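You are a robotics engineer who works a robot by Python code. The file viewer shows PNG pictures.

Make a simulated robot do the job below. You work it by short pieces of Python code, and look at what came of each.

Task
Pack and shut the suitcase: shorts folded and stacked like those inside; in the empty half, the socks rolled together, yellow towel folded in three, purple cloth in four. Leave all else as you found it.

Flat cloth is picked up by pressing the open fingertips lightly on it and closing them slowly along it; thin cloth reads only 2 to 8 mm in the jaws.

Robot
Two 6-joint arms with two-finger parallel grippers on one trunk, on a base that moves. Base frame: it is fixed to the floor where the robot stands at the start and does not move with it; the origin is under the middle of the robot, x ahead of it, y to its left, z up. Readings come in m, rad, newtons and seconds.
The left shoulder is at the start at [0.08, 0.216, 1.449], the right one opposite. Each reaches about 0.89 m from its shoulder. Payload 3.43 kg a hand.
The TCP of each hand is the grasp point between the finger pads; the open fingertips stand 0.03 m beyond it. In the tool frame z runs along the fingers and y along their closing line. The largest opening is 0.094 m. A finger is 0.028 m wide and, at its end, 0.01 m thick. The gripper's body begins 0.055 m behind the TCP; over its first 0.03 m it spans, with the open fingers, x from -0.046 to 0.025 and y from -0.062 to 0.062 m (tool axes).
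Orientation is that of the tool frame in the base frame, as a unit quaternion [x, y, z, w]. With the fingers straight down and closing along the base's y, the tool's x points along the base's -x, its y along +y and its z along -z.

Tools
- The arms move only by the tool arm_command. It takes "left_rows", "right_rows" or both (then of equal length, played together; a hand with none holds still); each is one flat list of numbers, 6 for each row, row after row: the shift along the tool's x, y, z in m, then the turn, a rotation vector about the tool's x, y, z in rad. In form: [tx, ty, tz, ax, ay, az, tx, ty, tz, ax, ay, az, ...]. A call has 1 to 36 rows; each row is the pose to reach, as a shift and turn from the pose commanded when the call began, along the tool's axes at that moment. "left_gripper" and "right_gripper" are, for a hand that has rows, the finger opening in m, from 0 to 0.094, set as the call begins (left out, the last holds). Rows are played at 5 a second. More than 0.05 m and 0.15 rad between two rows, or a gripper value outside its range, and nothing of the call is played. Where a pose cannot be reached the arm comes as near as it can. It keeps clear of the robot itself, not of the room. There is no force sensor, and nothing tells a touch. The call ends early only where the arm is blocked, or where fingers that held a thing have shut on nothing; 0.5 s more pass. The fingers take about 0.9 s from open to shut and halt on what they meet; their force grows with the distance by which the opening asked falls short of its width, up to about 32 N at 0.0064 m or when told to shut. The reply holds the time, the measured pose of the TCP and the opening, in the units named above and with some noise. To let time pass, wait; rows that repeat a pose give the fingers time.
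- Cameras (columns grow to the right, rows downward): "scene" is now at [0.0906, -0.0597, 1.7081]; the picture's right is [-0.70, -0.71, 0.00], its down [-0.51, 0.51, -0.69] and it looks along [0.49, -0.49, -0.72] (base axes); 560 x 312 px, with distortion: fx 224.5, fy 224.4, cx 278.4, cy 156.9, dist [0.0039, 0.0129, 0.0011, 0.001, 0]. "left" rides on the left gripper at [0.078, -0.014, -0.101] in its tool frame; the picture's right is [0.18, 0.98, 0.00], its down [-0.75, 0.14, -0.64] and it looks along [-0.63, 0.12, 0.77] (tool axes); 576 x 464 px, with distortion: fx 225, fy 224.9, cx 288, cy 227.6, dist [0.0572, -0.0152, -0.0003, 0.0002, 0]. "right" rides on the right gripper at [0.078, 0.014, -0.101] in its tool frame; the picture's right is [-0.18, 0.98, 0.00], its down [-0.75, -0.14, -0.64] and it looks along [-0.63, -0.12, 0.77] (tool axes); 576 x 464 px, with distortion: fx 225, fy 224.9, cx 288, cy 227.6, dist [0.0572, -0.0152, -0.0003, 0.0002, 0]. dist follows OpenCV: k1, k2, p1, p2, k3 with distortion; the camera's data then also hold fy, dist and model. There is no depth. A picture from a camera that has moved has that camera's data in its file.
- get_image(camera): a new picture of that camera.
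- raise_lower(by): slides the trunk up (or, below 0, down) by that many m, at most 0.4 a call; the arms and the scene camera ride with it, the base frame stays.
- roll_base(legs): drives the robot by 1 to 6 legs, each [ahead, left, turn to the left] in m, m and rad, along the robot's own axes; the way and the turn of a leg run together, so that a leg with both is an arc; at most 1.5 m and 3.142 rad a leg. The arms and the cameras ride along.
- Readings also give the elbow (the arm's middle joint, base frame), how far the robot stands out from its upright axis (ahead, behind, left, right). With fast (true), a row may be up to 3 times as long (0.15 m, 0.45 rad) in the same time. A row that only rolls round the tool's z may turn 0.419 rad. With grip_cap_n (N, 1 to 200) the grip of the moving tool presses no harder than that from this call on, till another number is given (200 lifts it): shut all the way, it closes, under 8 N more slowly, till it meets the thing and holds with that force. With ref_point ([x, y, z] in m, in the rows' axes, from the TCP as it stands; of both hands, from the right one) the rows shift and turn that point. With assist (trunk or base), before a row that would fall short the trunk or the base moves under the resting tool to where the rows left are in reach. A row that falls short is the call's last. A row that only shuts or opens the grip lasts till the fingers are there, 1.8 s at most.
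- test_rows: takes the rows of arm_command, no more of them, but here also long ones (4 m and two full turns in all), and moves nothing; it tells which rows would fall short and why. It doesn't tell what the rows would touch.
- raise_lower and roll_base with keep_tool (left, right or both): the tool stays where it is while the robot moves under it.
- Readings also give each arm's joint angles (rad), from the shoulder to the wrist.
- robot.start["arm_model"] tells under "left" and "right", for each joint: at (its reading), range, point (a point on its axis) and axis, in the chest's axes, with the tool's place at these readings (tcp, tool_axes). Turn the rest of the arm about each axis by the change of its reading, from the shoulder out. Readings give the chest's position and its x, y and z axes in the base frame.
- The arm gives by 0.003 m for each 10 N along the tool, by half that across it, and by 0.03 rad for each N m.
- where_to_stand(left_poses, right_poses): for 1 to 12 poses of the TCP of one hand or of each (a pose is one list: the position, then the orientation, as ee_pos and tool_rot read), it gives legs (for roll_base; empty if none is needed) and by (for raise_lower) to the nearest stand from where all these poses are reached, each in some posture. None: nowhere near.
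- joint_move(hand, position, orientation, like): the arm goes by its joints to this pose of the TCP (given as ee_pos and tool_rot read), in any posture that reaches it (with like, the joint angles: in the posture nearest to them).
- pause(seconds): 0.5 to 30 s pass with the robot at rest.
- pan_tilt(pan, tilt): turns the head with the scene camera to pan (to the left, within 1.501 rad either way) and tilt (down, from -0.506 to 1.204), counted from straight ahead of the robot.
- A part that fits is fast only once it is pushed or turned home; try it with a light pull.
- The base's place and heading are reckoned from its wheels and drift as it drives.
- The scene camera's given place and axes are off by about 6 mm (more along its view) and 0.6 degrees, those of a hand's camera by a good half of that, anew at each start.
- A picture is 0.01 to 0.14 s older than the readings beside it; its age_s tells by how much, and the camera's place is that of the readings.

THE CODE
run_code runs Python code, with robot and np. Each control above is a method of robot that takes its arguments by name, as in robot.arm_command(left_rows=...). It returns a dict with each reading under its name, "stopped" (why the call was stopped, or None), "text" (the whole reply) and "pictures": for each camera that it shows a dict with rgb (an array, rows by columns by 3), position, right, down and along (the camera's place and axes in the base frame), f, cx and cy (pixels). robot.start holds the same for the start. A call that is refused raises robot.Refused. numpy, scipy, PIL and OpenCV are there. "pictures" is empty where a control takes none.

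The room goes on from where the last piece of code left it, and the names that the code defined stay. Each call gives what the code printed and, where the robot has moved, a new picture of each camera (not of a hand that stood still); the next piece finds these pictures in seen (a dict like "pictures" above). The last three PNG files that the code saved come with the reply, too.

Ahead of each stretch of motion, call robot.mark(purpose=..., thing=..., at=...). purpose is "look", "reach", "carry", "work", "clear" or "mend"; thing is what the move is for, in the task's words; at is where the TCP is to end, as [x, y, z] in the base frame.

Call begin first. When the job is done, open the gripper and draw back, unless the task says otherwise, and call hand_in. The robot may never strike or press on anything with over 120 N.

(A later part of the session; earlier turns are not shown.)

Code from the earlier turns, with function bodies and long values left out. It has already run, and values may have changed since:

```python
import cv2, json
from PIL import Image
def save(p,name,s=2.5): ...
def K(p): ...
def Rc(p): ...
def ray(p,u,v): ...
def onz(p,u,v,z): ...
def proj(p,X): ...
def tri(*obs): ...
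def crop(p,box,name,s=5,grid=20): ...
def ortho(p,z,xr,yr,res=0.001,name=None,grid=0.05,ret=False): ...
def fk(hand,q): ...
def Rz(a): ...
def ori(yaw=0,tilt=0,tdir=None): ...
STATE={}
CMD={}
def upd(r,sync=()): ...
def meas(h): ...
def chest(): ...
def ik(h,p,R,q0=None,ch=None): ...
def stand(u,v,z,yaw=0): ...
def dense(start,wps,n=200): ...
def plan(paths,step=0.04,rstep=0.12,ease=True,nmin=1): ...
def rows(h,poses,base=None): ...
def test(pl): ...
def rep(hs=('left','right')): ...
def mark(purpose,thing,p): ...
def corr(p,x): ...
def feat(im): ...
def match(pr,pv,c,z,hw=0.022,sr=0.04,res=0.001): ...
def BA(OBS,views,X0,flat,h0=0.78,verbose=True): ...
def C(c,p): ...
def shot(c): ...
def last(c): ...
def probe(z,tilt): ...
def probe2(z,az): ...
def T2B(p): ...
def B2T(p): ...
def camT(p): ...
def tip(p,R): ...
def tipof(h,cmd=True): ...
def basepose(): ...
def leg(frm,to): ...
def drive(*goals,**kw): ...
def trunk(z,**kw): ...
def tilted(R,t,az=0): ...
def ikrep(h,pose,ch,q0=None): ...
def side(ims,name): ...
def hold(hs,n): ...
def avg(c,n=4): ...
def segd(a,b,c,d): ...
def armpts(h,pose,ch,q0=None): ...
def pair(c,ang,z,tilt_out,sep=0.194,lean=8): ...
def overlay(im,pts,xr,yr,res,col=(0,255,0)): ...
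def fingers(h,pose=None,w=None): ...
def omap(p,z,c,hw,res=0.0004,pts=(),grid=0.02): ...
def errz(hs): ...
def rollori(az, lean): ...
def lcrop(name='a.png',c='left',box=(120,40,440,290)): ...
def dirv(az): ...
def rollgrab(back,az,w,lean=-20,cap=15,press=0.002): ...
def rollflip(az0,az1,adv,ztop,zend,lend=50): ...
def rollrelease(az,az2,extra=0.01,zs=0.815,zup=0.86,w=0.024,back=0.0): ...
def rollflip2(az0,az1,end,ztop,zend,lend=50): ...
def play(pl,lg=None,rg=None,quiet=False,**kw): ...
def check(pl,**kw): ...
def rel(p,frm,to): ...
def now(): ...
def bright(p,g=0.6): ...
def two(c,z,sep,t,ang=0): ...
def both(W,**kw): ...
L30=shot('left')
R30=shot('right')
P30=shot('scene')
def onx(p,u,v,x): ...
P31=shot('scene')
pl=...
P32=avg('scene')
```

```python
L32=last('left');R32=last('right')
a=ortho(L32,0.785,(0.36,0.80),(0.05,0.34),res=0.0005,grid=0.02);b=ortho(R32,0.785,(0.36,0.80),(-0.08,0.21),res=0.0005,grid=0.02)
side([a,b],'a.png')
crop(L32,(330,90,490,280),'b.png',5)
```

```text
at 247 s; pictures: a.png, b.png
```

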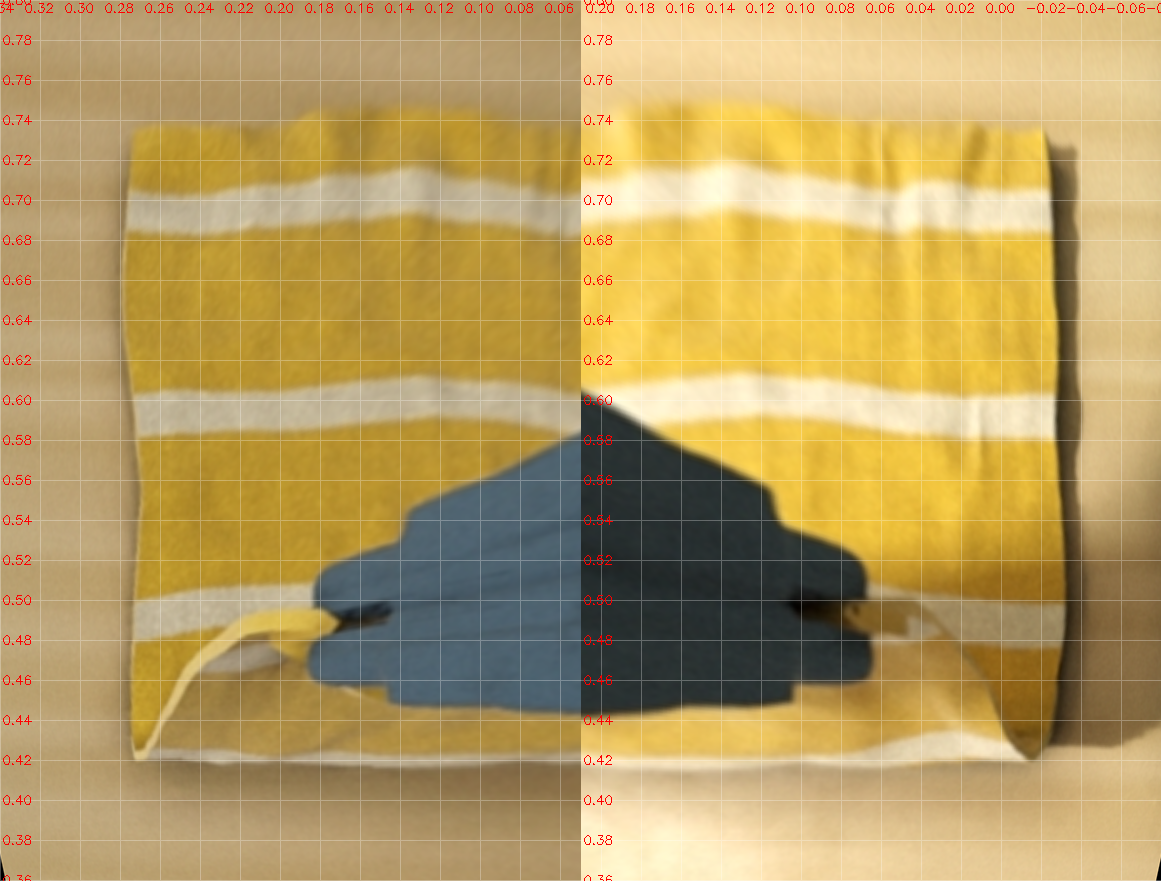

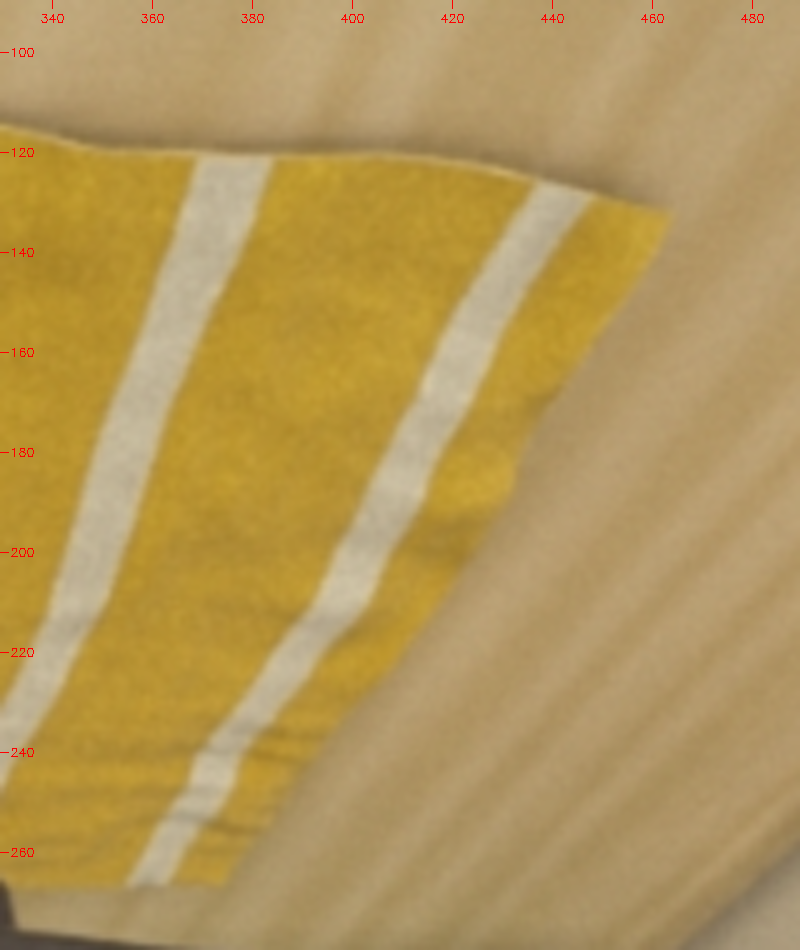

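```python
def lr(pl_,pr_,tl,tr=None):
    tr=tl if tr is None else tr
    return tip(pl_,tilted(ori(-90),tl,0)),tip(pr_,tilted(ori(90),tr,0))
pl=both([lr((u+0.004,0.254,z),(u-0.004,-0.001,z),t) for u,z,t in((0.468,0.885,3),(0.505,0.832,-5),(0.527,0.797,-12))],step=0.022)
assert check(pl)
mark('work','yellow towel',pl['right'][-1][0]);play(pl)
P33=avg('scene');ortho(P33,0.787,(0.33,0.85),(-0.15,0.45),res=0.0007,name='a.png');
```

```text
left n 10 ikerr 0.0000 jump 0.15 elbow zmin 1.136 q end [-0.25  0.17  1.13  0.05 -1.5  -1.34] min [-0.42 -0.34  1.13 -0.06 -1.61 -1.34] max [-0.25  0.17  2.09  0.05 -1.5  -1.16] elbow [0.29 0.33 1.15]
right n 10 ikerr 0.0000 jump 0.14 elbow zmin 1.136 q end [-0.22  0.13  1.18  0.05 -1.51 -1.36] min [-0.38 -0.36  1.18 -0.06 -1.6  -1.36] max [-0.22  0.13  2.1   0.05 -1.51 -1.19] elbow [ 0.28 -0.07  1.15]
t249.3 left at [0.5335 0.2547 0.8286] err mm [-3.7  0.7  2.3] rot err [-0.004  0.005  0.003] grip 0.0026
t249.3 right at [ 0.5269 -0.003   0.8283] err mm [-2.4 -2.   2. ] rot err [ 0.003  0.003 -0.003] grip 0.0039
at 249 s; pictures: scene, right, left, a.png
```

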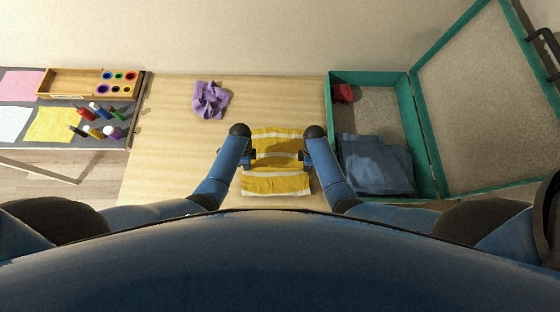

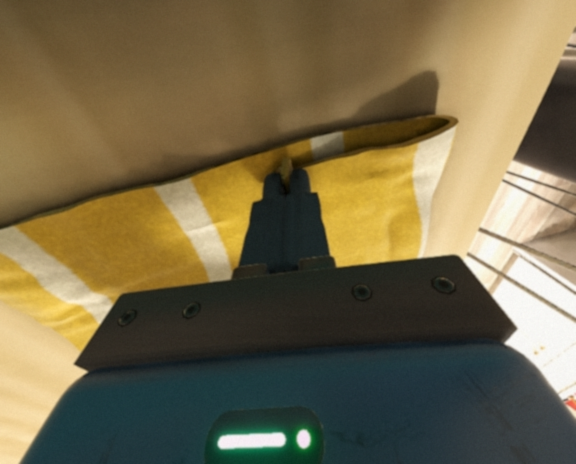

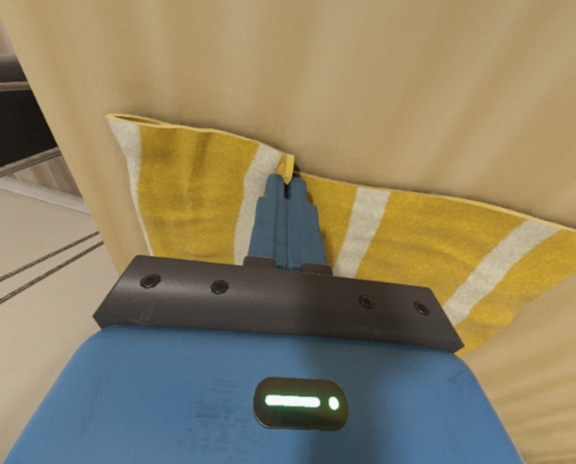

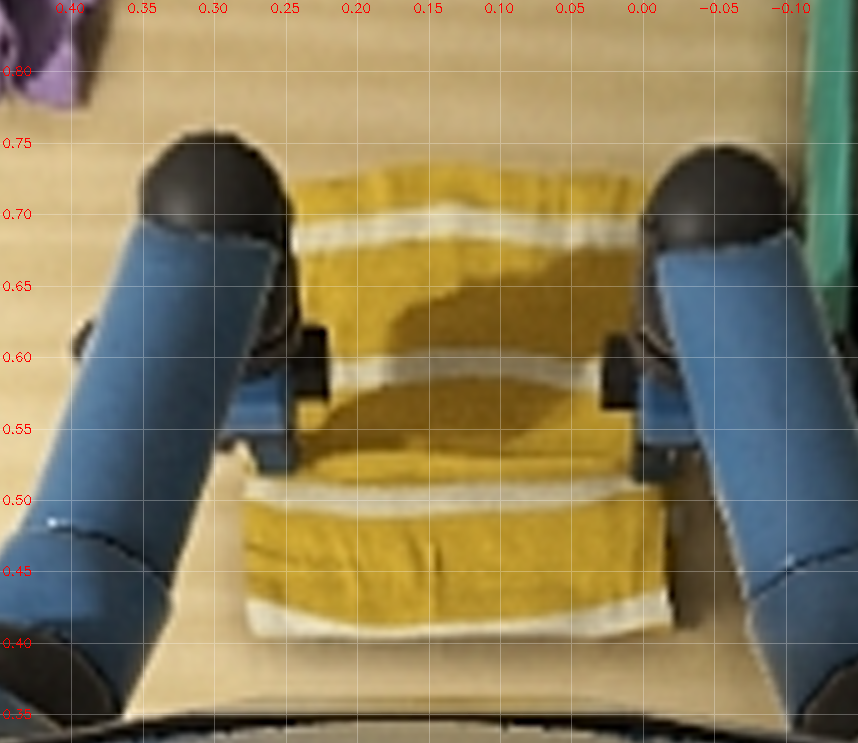

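```python
W=[lr((0.548,0.25,0.797),(0.542,0.003,0.797),-10),lr((0.585,0.225,0.80),(0.58,0.028,0.80),-4),lr((0.64,0.235,0.85),(0.64,0.018,0.85),0),lr((0.72,0.252,0.93),(0.72,0.0,0.93),0)]
pl=both(W,step=0.03);pl={h:[CMD[h]]*2+pl[h] for h in pl}
assert check(pl)
mark('reach','yellow towel',(0.72,0.0,0.86));play(pl,lg=0.036,rg=0.036)
trunk(1.395)
L34=shot('left');R34=shot('right');P34=avg('scene')
side([omap(L34,0.785,(0.68,0.2),0.14,pts=fingers('left')),omap(R34,0.785,(0.68,0.05),0.14,pts=fingers('right'))],'a.png')
ortho(P34,0.787,(0.33,0.85),(-0.15,0.45),res=0.0007,name='b.png');
```

```text
left n 12 ikerr 0.0000 jump 0.07 elbow zmin 1.149 q end [-0.19  0.52  1.04 -0.   -1.56 -1.39] min [-0.29  0.17  1.03 -0.   -1.56 -1.39] max [-0.19  0.52  1.13  0.05 -1.35 -1.28] elbow [0.41 0.31 1.2 ]
right n 12 ikerr 0.0000 jump 0.07 elbow zmin 1.146 q end [-0.16  0.51  1.06  0.   -1.57 -1.41] min [-0.26  0.13  1.06  0.   -1.57 -1.41] max [-0.16  0.51  1.18  0.05 -1.36 -1.31] elbow [ 0.41 -0.05  1.2 ]
t252.8 left at [0.7175 0.2538 0.9609] err mm [-2.5  1.8  0.9] rot err [0.002 0.007 0.005] grip 0.0355
t252.8 right at [ 0.7188 -0.0023  0.9603] err mm [-1.2 -2.3  0.3] rot err [-0.005  0.009 -0.003] grip 0.0359
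chest z 1.3951 stopped None
at 255 s; pictures: scene, right, left, a.png, b.png
```

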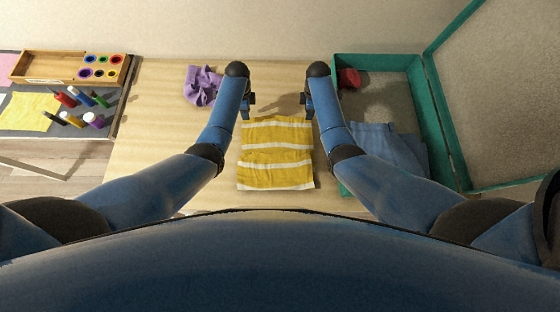

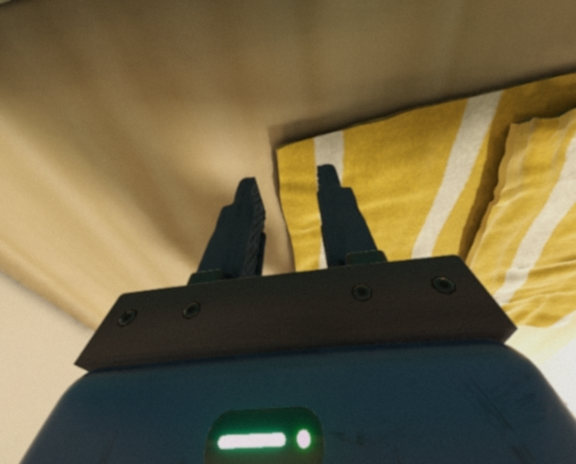

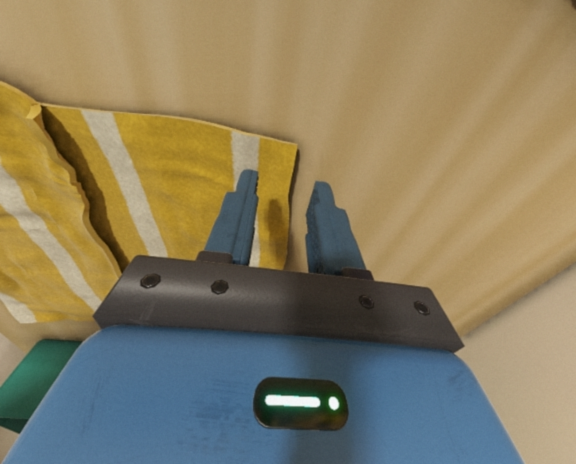

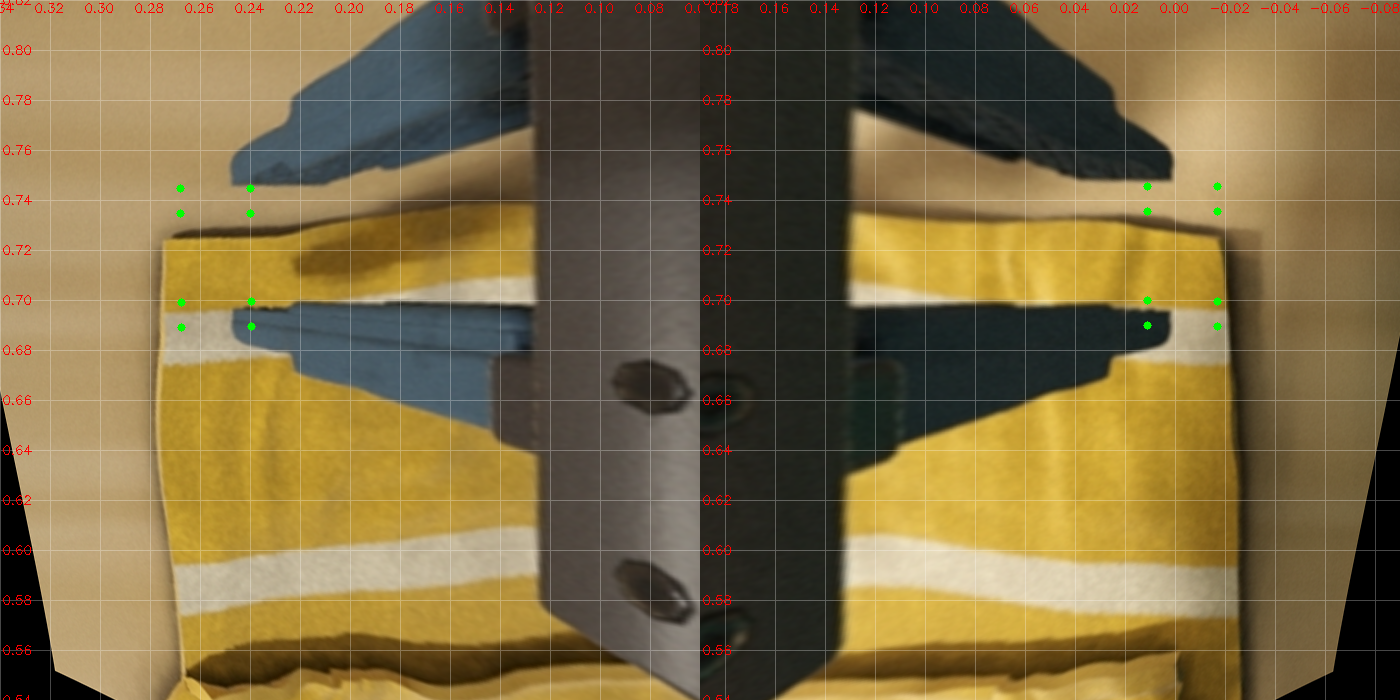

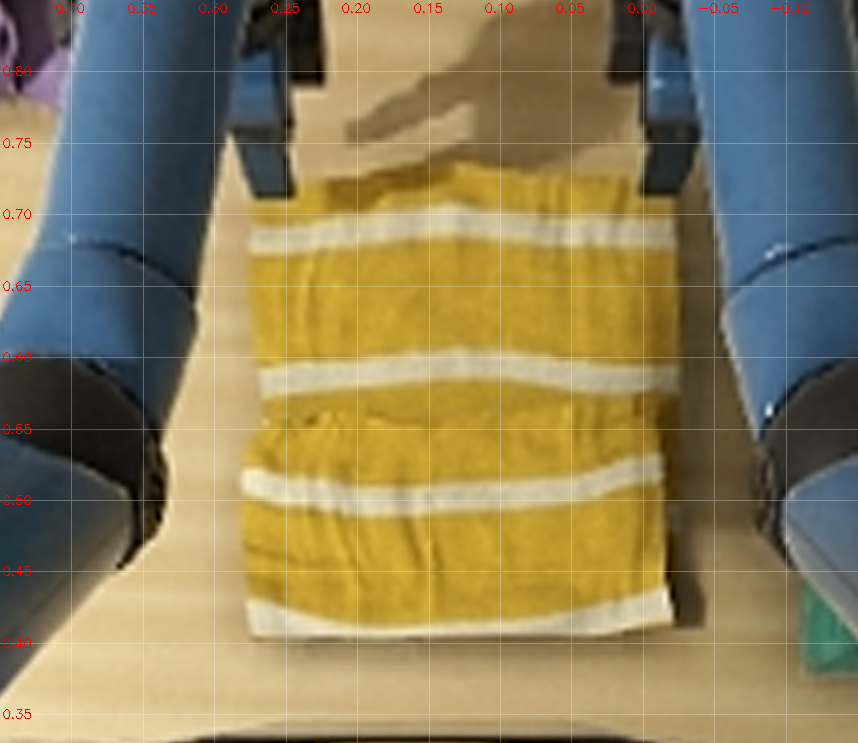

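```python
pl=both([lr((0.7115,0.250,0.7815),(0.7125,0.002,0.7815),-2)],step=0.016)
assert check(pl)
mark('reach','yellow towel',pl['right'][-1][0]);play(pl)
if min(errz(('left','right')))>0.0006:
    play(hold(('left','right'),1),lg=0.0,rg=0.0,grip_cap_n=28)
    if min(STATE['left_grip_width'],STATE['right_grip_width'])>0.0015:
        pl=both([lr((u,0.251,z),(u,0.001,z),t) for u,z,t in((0.69,0.83,0),(0.63,0.888,6),(0.56,0.898,14),(0.49,0.86,22),(0.455,0.82,26))],step=0.028)
        assert check(pl)
        mark('work','yellow towel',pl['right'][-1][0]);play(pl)
        L35=shot('left');R35=shot('right');P35=avg('scene')
        side([omap(L35,0.79,(0.48,0.2),0.14,pts=fingers('left')),omap(R35,0.79,(0.48,0.05),0.14,pts=fingers('right'))],'a.png')
        ortho(P35,0.79,(0.33,0.85),(-0.15,0.45),res=0.0007,name='b.png');
```

```text
left n 5 ikerr 0.0000 jump 0.06 elbow zmin 1.099 q end [-0.19  0.56  0.84  0.01 -1.43 -1.39] min [-0.19  0.52  0.84  0.   -1.56 -1.39] max [-0.18  0.56  1.03  0.01 -1.43 -1.38] elbow [0.42 0.31 1.11]
right n 5 ikerr 0.0000 jump 0.06 elbow zmin 1.097 q end [-0.16  0.55  0.86  0.01 -1.44 -1.41] min [-0.16  0.51  0.86 -0.   -1.57 -1.41] max [-0.15  0.55  1.05  0.01 -1.44 -1.41] elbow [ 0.42 -0.05  1.11]
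t256.0 left at [0.7125 0.2496 0.8133] err mm [-0.1 -0.4  1.8] rot err [ 0.004 -0.003 -0.003] grip 0.0355
t256.0 right at [0.7143 0.0023 0.8127] err mm [0.8 0.3 1.2] rot err [-0.001 -0.004  0.007] grip 0.036
t257.6 left at [0.7123 0.2492 0.8144] err mm [-0.2 -0.8  2.9] rot err [ 0.001  0.    -0.001] grip 0.0031
t257.6 right at [0.7136 0.0028 0.8134] err mm [0.  0.8 1.9] rot err [-0.002 -0.002 -0.001] grip 0.0044
left n 14 ikerr 0.0000 jump 0.20 elbow zmin 1.032 q end [-0.57 -0.49  2.09 -0.25 -1.22 -0.97] min [-0.57 -0.49  0.96 -0.25 -1.82 -1.38] max [-0.19  0.52  2.15  0.   -1.22 -0.97] elbow [0.08 0.42 1.06]
right n 14 ikerr 0.0000 jump 0.19 elbow zmin 1.032 q end [-0.5  -0.51  2.1  -0.23 -1.2  -1.02] min [-0.5  -0.51  0.97 -0.23 -1.82 -1.41] max [-0.16  0.51  2.17  0.   -1.2  -1.02] elbow [ 0.07 -0.15  1.06]
t260.9 left at [0.4414 0.251  0.8464] err mm [-0.5 -0.  -0.6] rot err [-0.003  0.004 -0.002] grip 0.0027
t260.9 right at [0.4419 0.0005 0.8458] err mm [ 0.  -0.5 -1.2] rot err [ 0.005 -0.     0.003] grip 0.0043
at 261 s; pictures: scene, right, left, a.png, b.png
```

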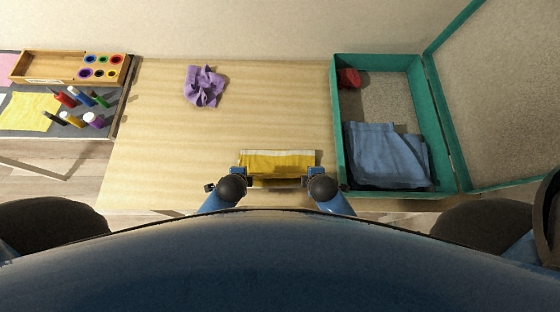

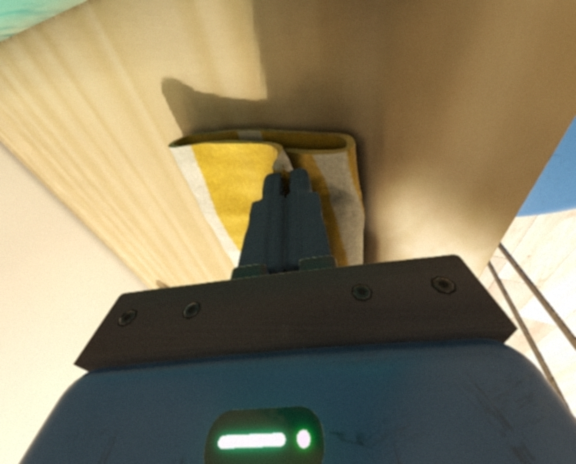

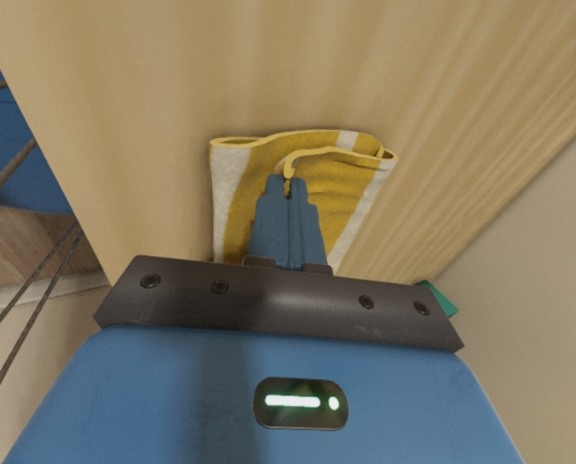

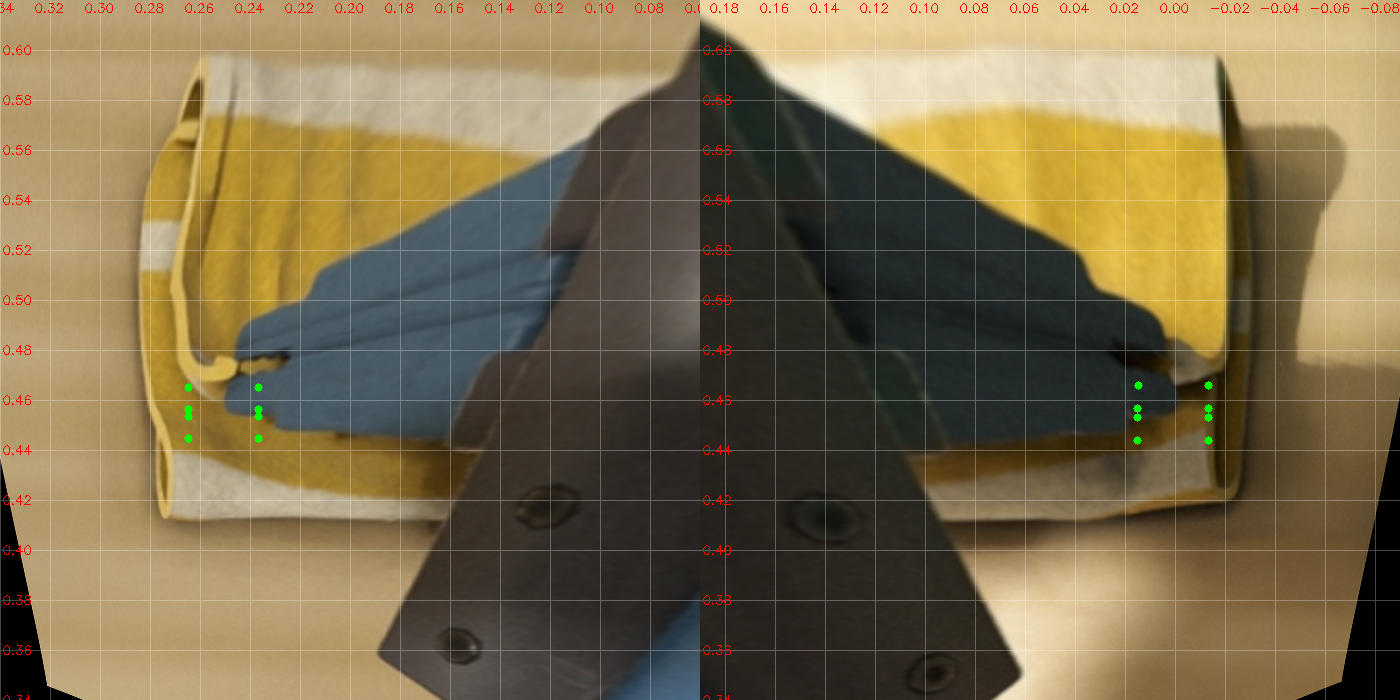

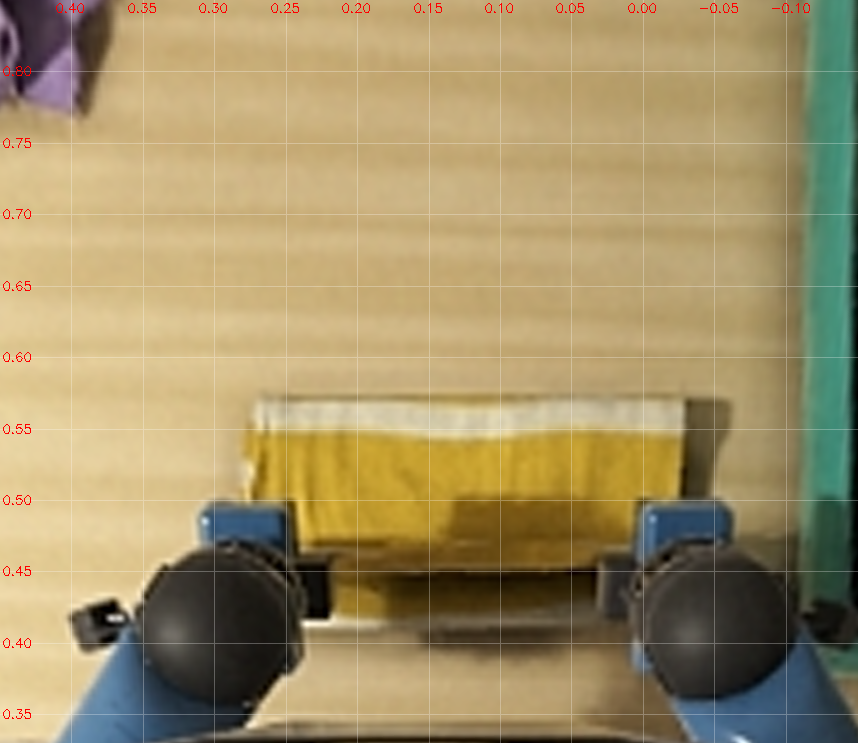

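```python
print(tipof('left'),tipof('right'))
```

```text
[0.455 0.251 0.82 ] [0.455 0.001 0.82 ]
at 261 s; pictures: none, as the robot has not moved
```

```python
S=avg('scene');L=avg('left');R_=avg('right')
ortho(S,0.795,(0.33,1.05),(-0.52,0.80),res=0.0012,name='a.png')
side([L['rgb'],R_['rgb']],'b.png')
Image.fromarray(cv2.resize(S['rgb'],None,fx=2,fy=2,interpolation=cv2.INTER_CUBIC)).save('c.png')
```

```text
at 261 s; pictures: a.png, b.png, c.png
```

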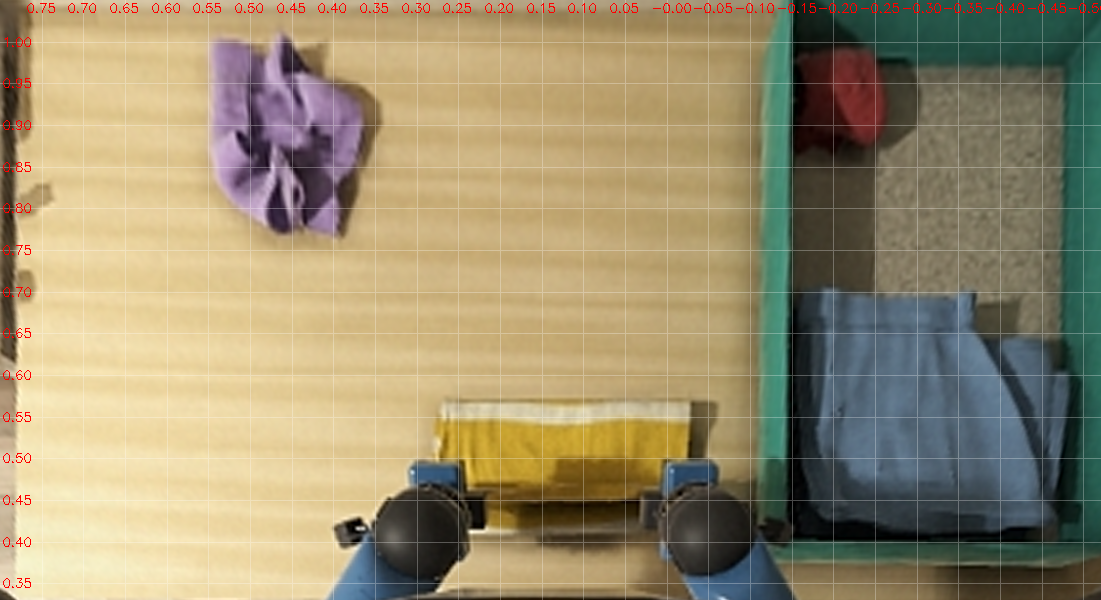

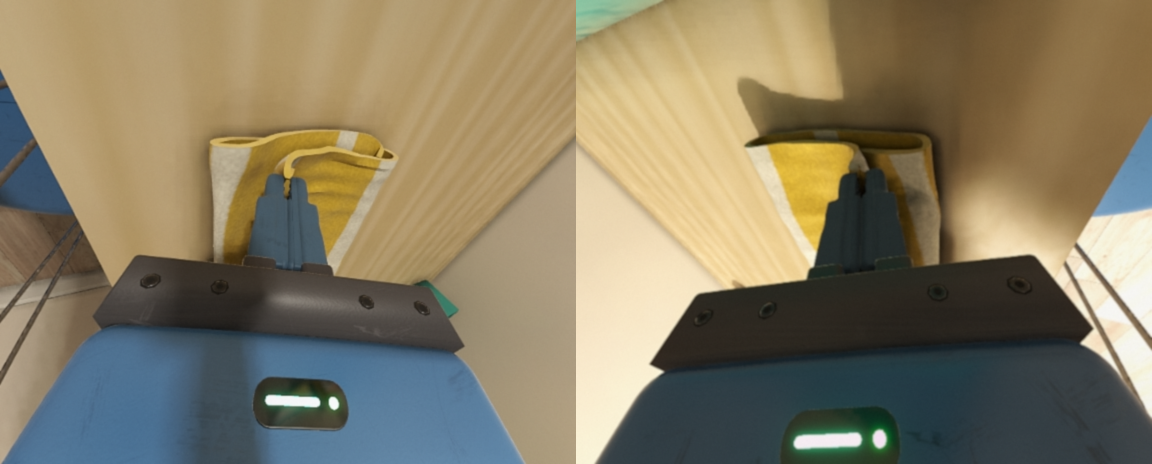

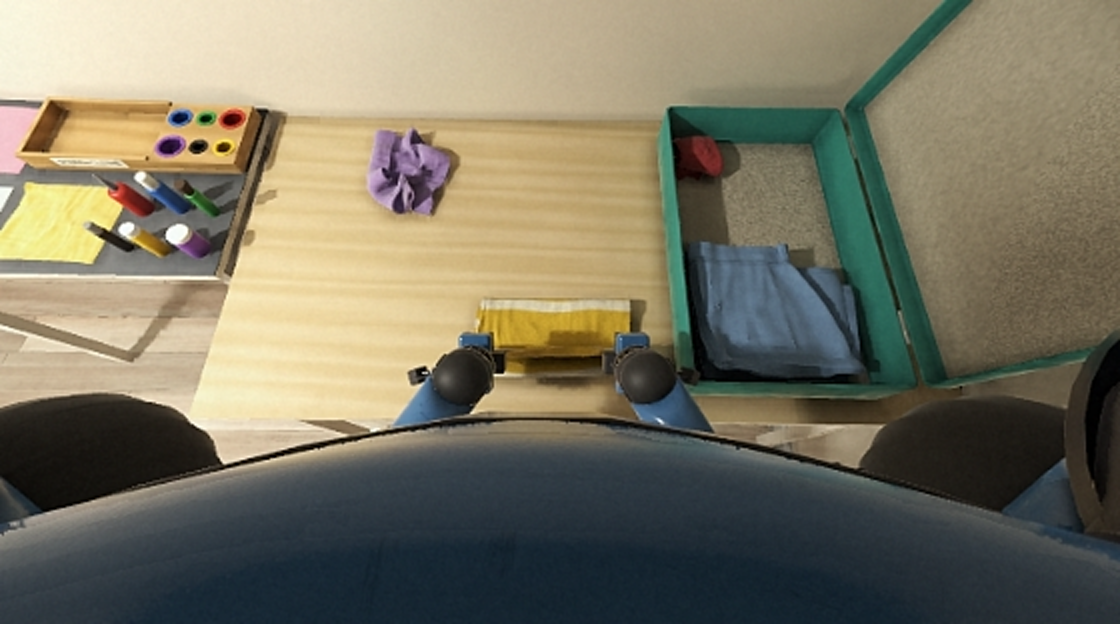

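```python
W=[lr((0.446,0.251,0.810),(0.446,0.001,0.810),26),lr((0.441,0.251,0.801),(0.441,0.001,0.801),26)]
pl=both(W,step=0.012)
if check(pl):
    mark('work','yellow towel',(0.43,0.126,0.83))
    r=play(pl)
    L=avg('left');R_=avg('right');S=avg('scene')
    crop(L,(180,100,430,290),'a.png',4);crop(R_,(140,100,390,290),'b.png',4)
    print(errz(['left','right']))
    side([omap(L,0.795,(0.49,0.22),0.12,pts=fingers('left')),omap(R_,0.795,(0.49,0.03),0.12,pts=fingers('right'))],'c.png')
```

```text
left n 4 ikerr 0.0000 jump 0.03 elbow zmin 1.059 q end [-0.62 -0.52  2.05 -0.28 -1.17 -0.9 ] min [-0.62 -0.52  2.05 -0.28 -1.21 -0.95] max [-0.58 -0.5   2.09 -0.26 -1.17 -0.9 ] elbow [0.08 0.43 1.06]
right n 4 ikerr 0.0000 jump 0.02 elbow zmin 1.062 q end [-0.55 -0.54  2.06 -0.25 -1.14 -0.96] min [-0.55 -0.54  2.06 -0.25 -1.19 -1.01] max [-0.52 -0.52  2.1  -0.24 -1.14 -0.96] elbow [ 0.07 -0.16  1.07]
t262.1 left at [0.4276 0.2508 0.8274] err mm [-0.2 -0.2 -0.6] rot err [-0.002  0.004 -0.005] grip 0.0029
t262.1 right at [0.428  0.0015 0.8269] err mm [ 0.1  0.5 -1.1] rot err [ 0.005 -0.     0.003] grip 0.0043
[np.float64(-0.0005638213889751498), np.float64(-0.0010638213889752057)]
at 262 s; pictures: scene, right, left, a.png, b.png, c.png
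```

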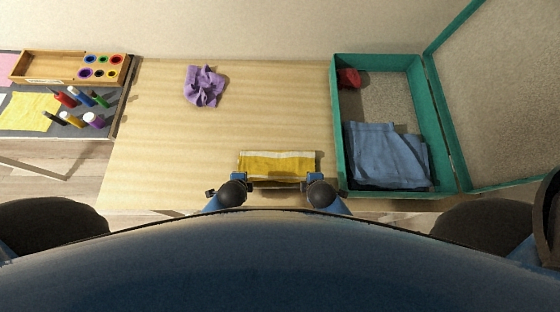

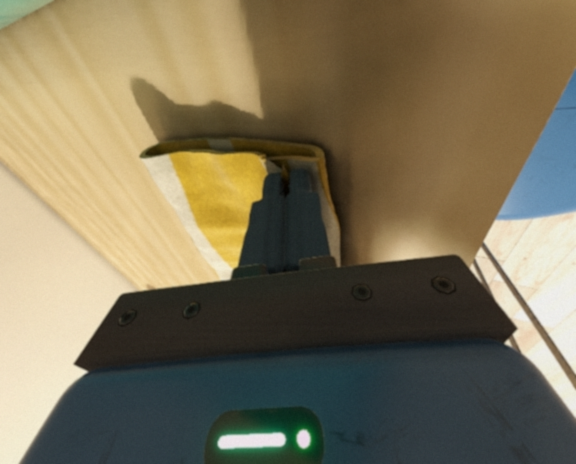

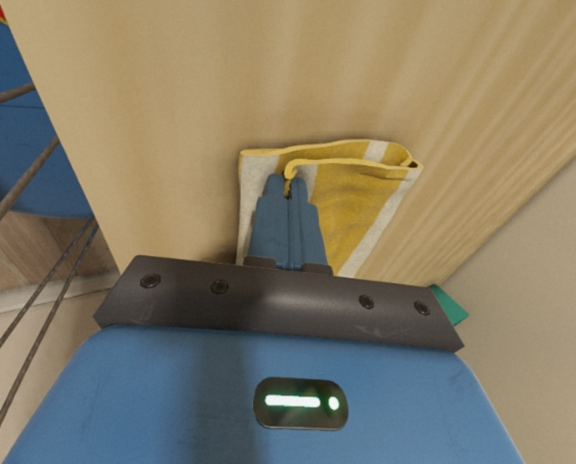

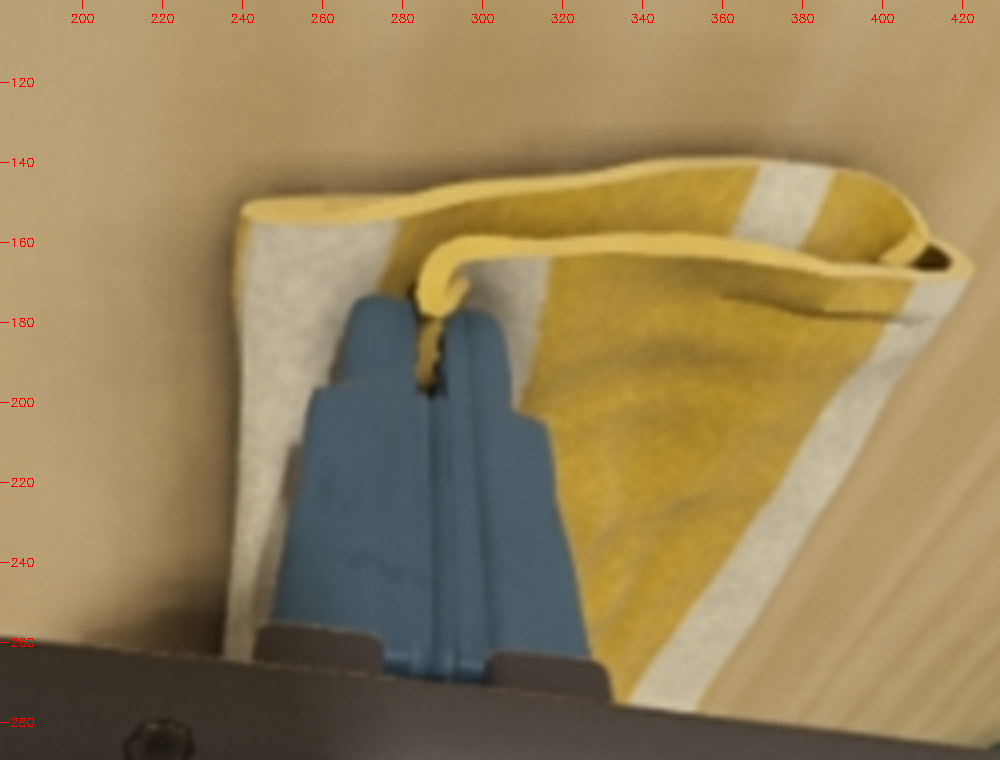

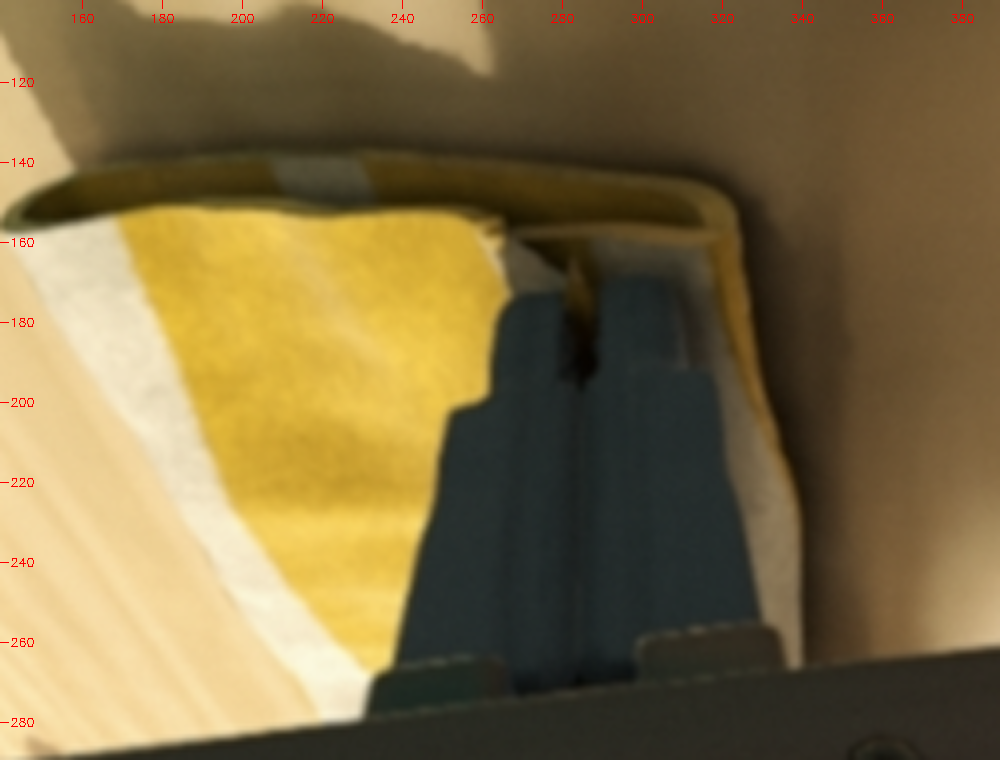

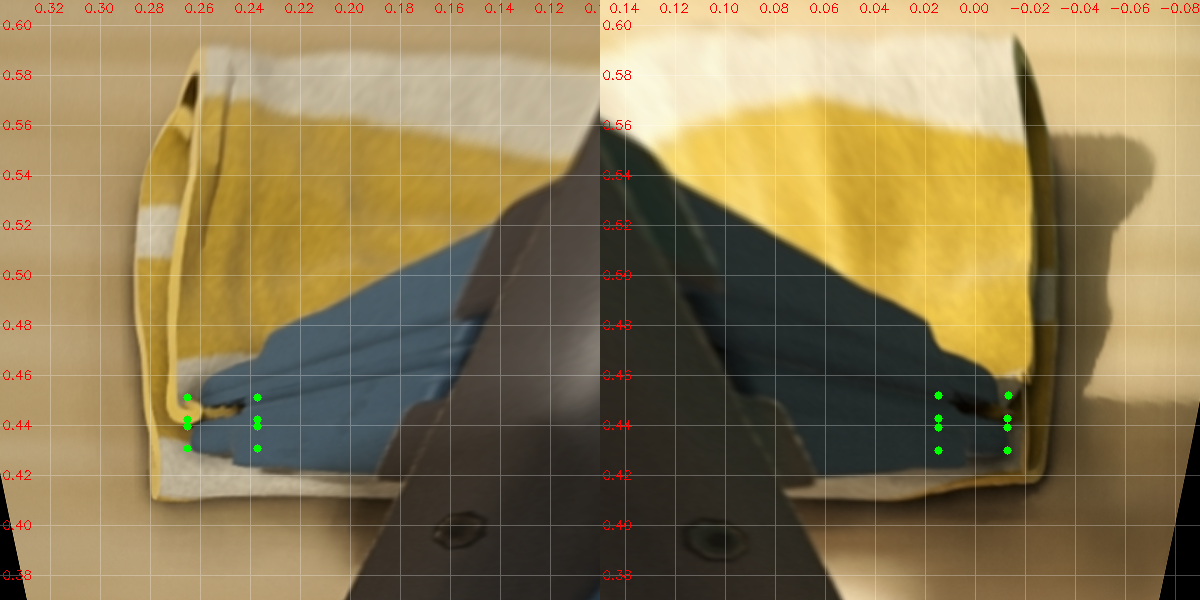

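```python
W=[lr((0.432,0.251,0.801),(0.432,0.001,0.801),24),lr((0.410,0.248,0.803),(0.410,0.004,0.803),20),lr((0.404,0.238,0.825),(0.404,0.014,0.825),15),lr((0.420,0.224,0.84),(0.422,0.028,0.84),10)]
pl=both(W,step=0.018)
pl={h:[CMD[h]]*2+pl[h] for h in pl}
if check(pl):
    mark('clear','yellow towel',(0.415,0.126,0.87))
    r=play(pl,lg=0.036,rg=0.036)
    L=avg('left');R_=avg('right');S=avg('scene')
    crop(L,(180,80,430,290),'a.png',4);crop(R_,(140,80,390,290),'b.png',4)
    side([omap(L,0.795,(0.49,0.22),0.12,pts=fingers('left')),omap(R_,0.795,(0.49,0.03),0.12,pts=fingers('right'))],'c.png')
```

```text
left n 8 ikerr 0.0000 jump 0.12 elbow zmin 1.045 q end [-0.61 -0.38  2.15 -0.1  -1.62 -0.98] min [-0.66 -0.54  2.05 -0.28 -1.62 -0.98] max [-0.61 -0.38  2.17 -0.1  -1.17 -0.88] elbow [0.12 0.41 1.05]
right n 8 ikerr 0.0000 jump 0.13 elbow zmin 1.047 q end [-0.55 -0.4   2.16 -0.09 -1.61 -1.03] min [-0.6  -0.56  2.06 -0.25 -1.61 -1.03] max [-0.55 -0.4   2.18 -0.09 -1.14 -0.94] elbow [ 0.11 -0.14  1.05]
t264.6 left at [0.4141 0.2242 0.8693] err mm [-0.6  0.2 -0.2] rot err [ 0.004 -0.006 -0.004] grip 0.0359
t264.6 right at [0.4171 0.0276 0.869 ] err mm [ 0.3 -0.4 -0.5] rot err [ 0.001 -0.003  0.003] grip 0.0364
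at 265 s; pictures: scene, right, left, a.png, b.png, c.png
```

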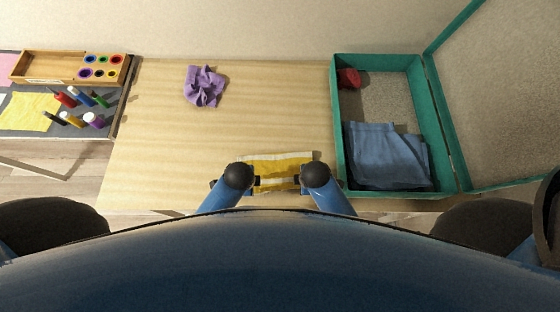

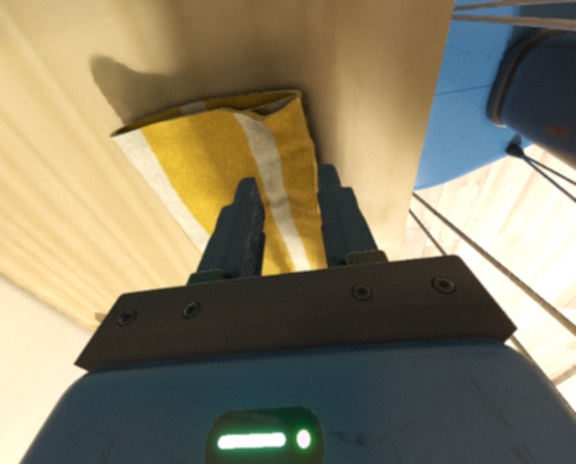

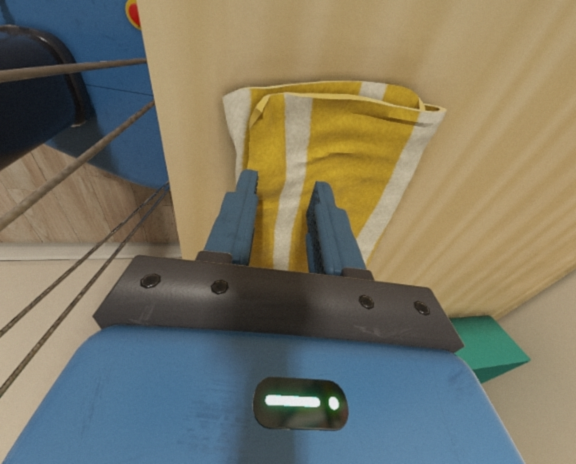

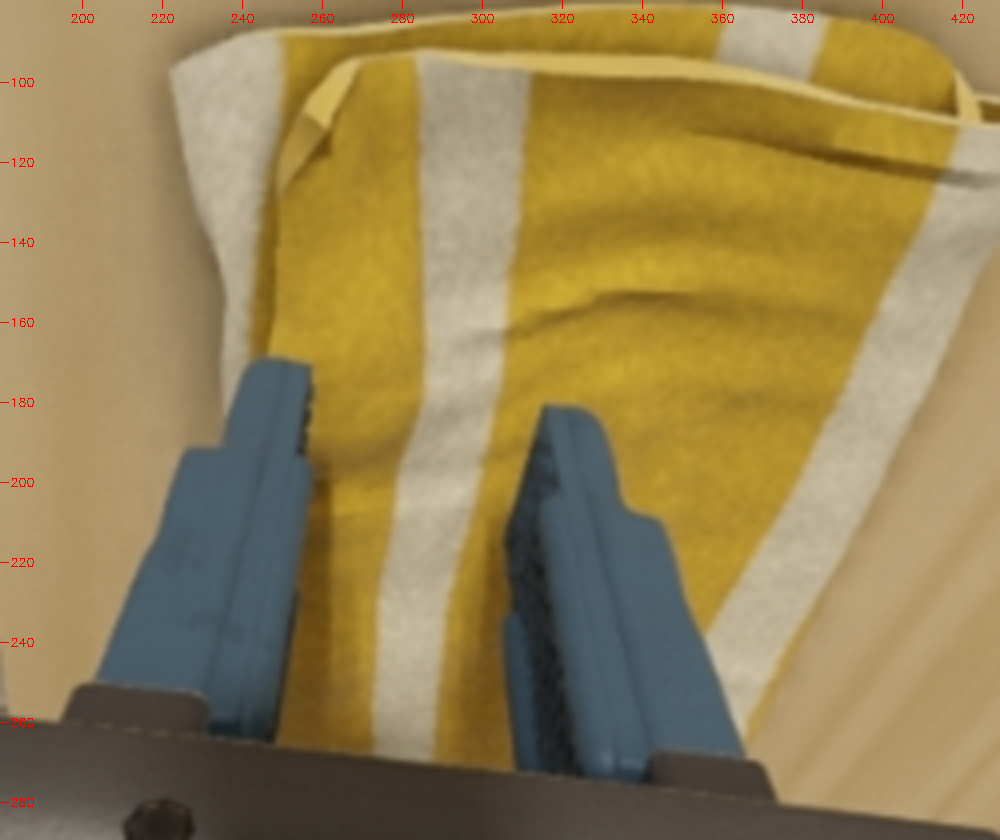

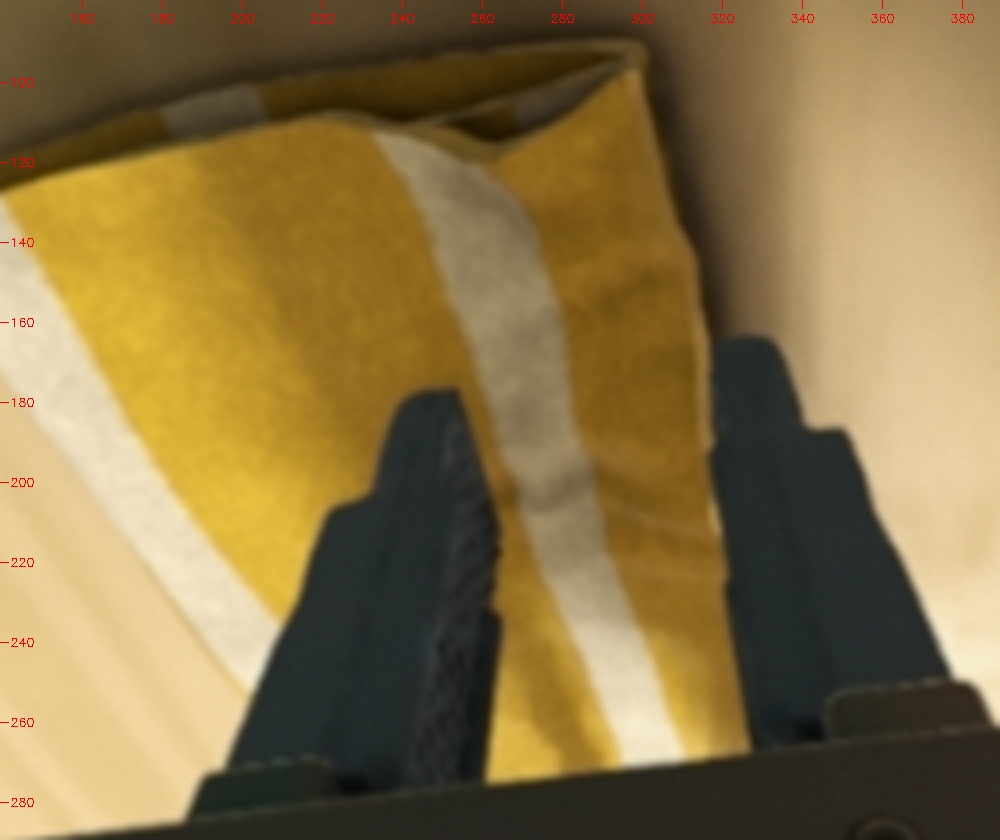

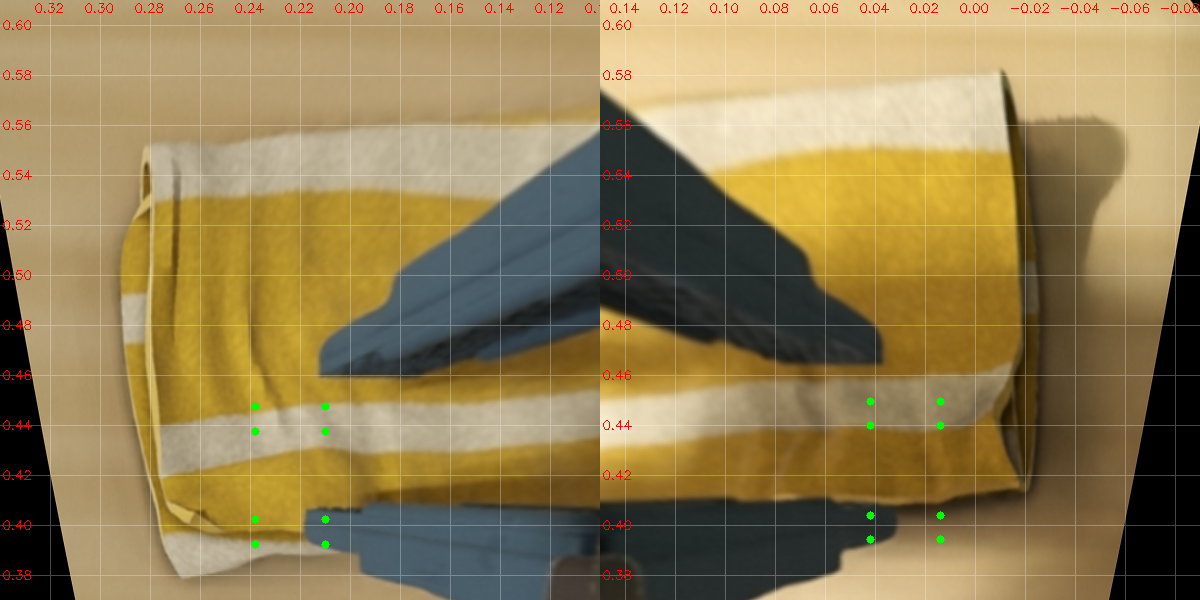

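```python
c=(0.4145,0.128)
W=[two(c,0.805,0.19,8,6),two(c,0.7845,0.19,8,6)]
pl=both(W,step=0.016)
if check(pl):
    mark('reach','yellow towel',(0.41,0.128,0.815))
    r=play(pl,lg=0.04,rg=0.04)
    print(errz(['left','right']))
    L=avg('left');R_=avg('right')
    crop(L,(180,80,430,290),'a.png',3);crop(R_,(140,80,390,290),'b.png',3)
    side([omap(L,0.79,(0.47,0.22),0.12,pts=fingers('left')),omap(R_,0.79,(0.47,0.03),0.12,pts=fingers('right'))],'c.png')
```

```text
left n 5 ikerr 0.0000 jump 0.07 elbow zmin 1.046 q end [-0.64 -0.39  1.98 -0.09 -1.49 -0.82] min [-0.64 -0.39  1.98 -0.1  -1.61 -0.94] max [-0.62 -0.39  2.13 -0.09 -1.49 -0.82] elbow [0.12 0.41 1.05]
right n 5 ikerr 0.0000 jump 0.05 elbow zmin 1.044 q end [-0.53 -0.37  1.97 -0.06 -1.48 -1.14] min [-0.55 -0.39  1.97 -0.08 -1.6  -1.14] max [-0.53 -0.37  2.14 -0.06 -1.48 -1.05] elbow [ 0.12 -0.13  1.04]
t266.0 left at [0.4    0.222  0.8158] err mm [-0.4 -0.1  1.6] rot err [ 0.003 -0.003  0.002] grip 0.0401
t266.0 right at [0.4208 0.0332 0.8155] err mm [0.5 0.1 1.3] rot err [ 0.002 -0.004 -0.001] grip 0.0405
[np.float64(0.001591957937752797), np.float64(0.00129195793775283)]
at 266 s; pictures: scene, right, left, a.png, b.png, c.png
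```

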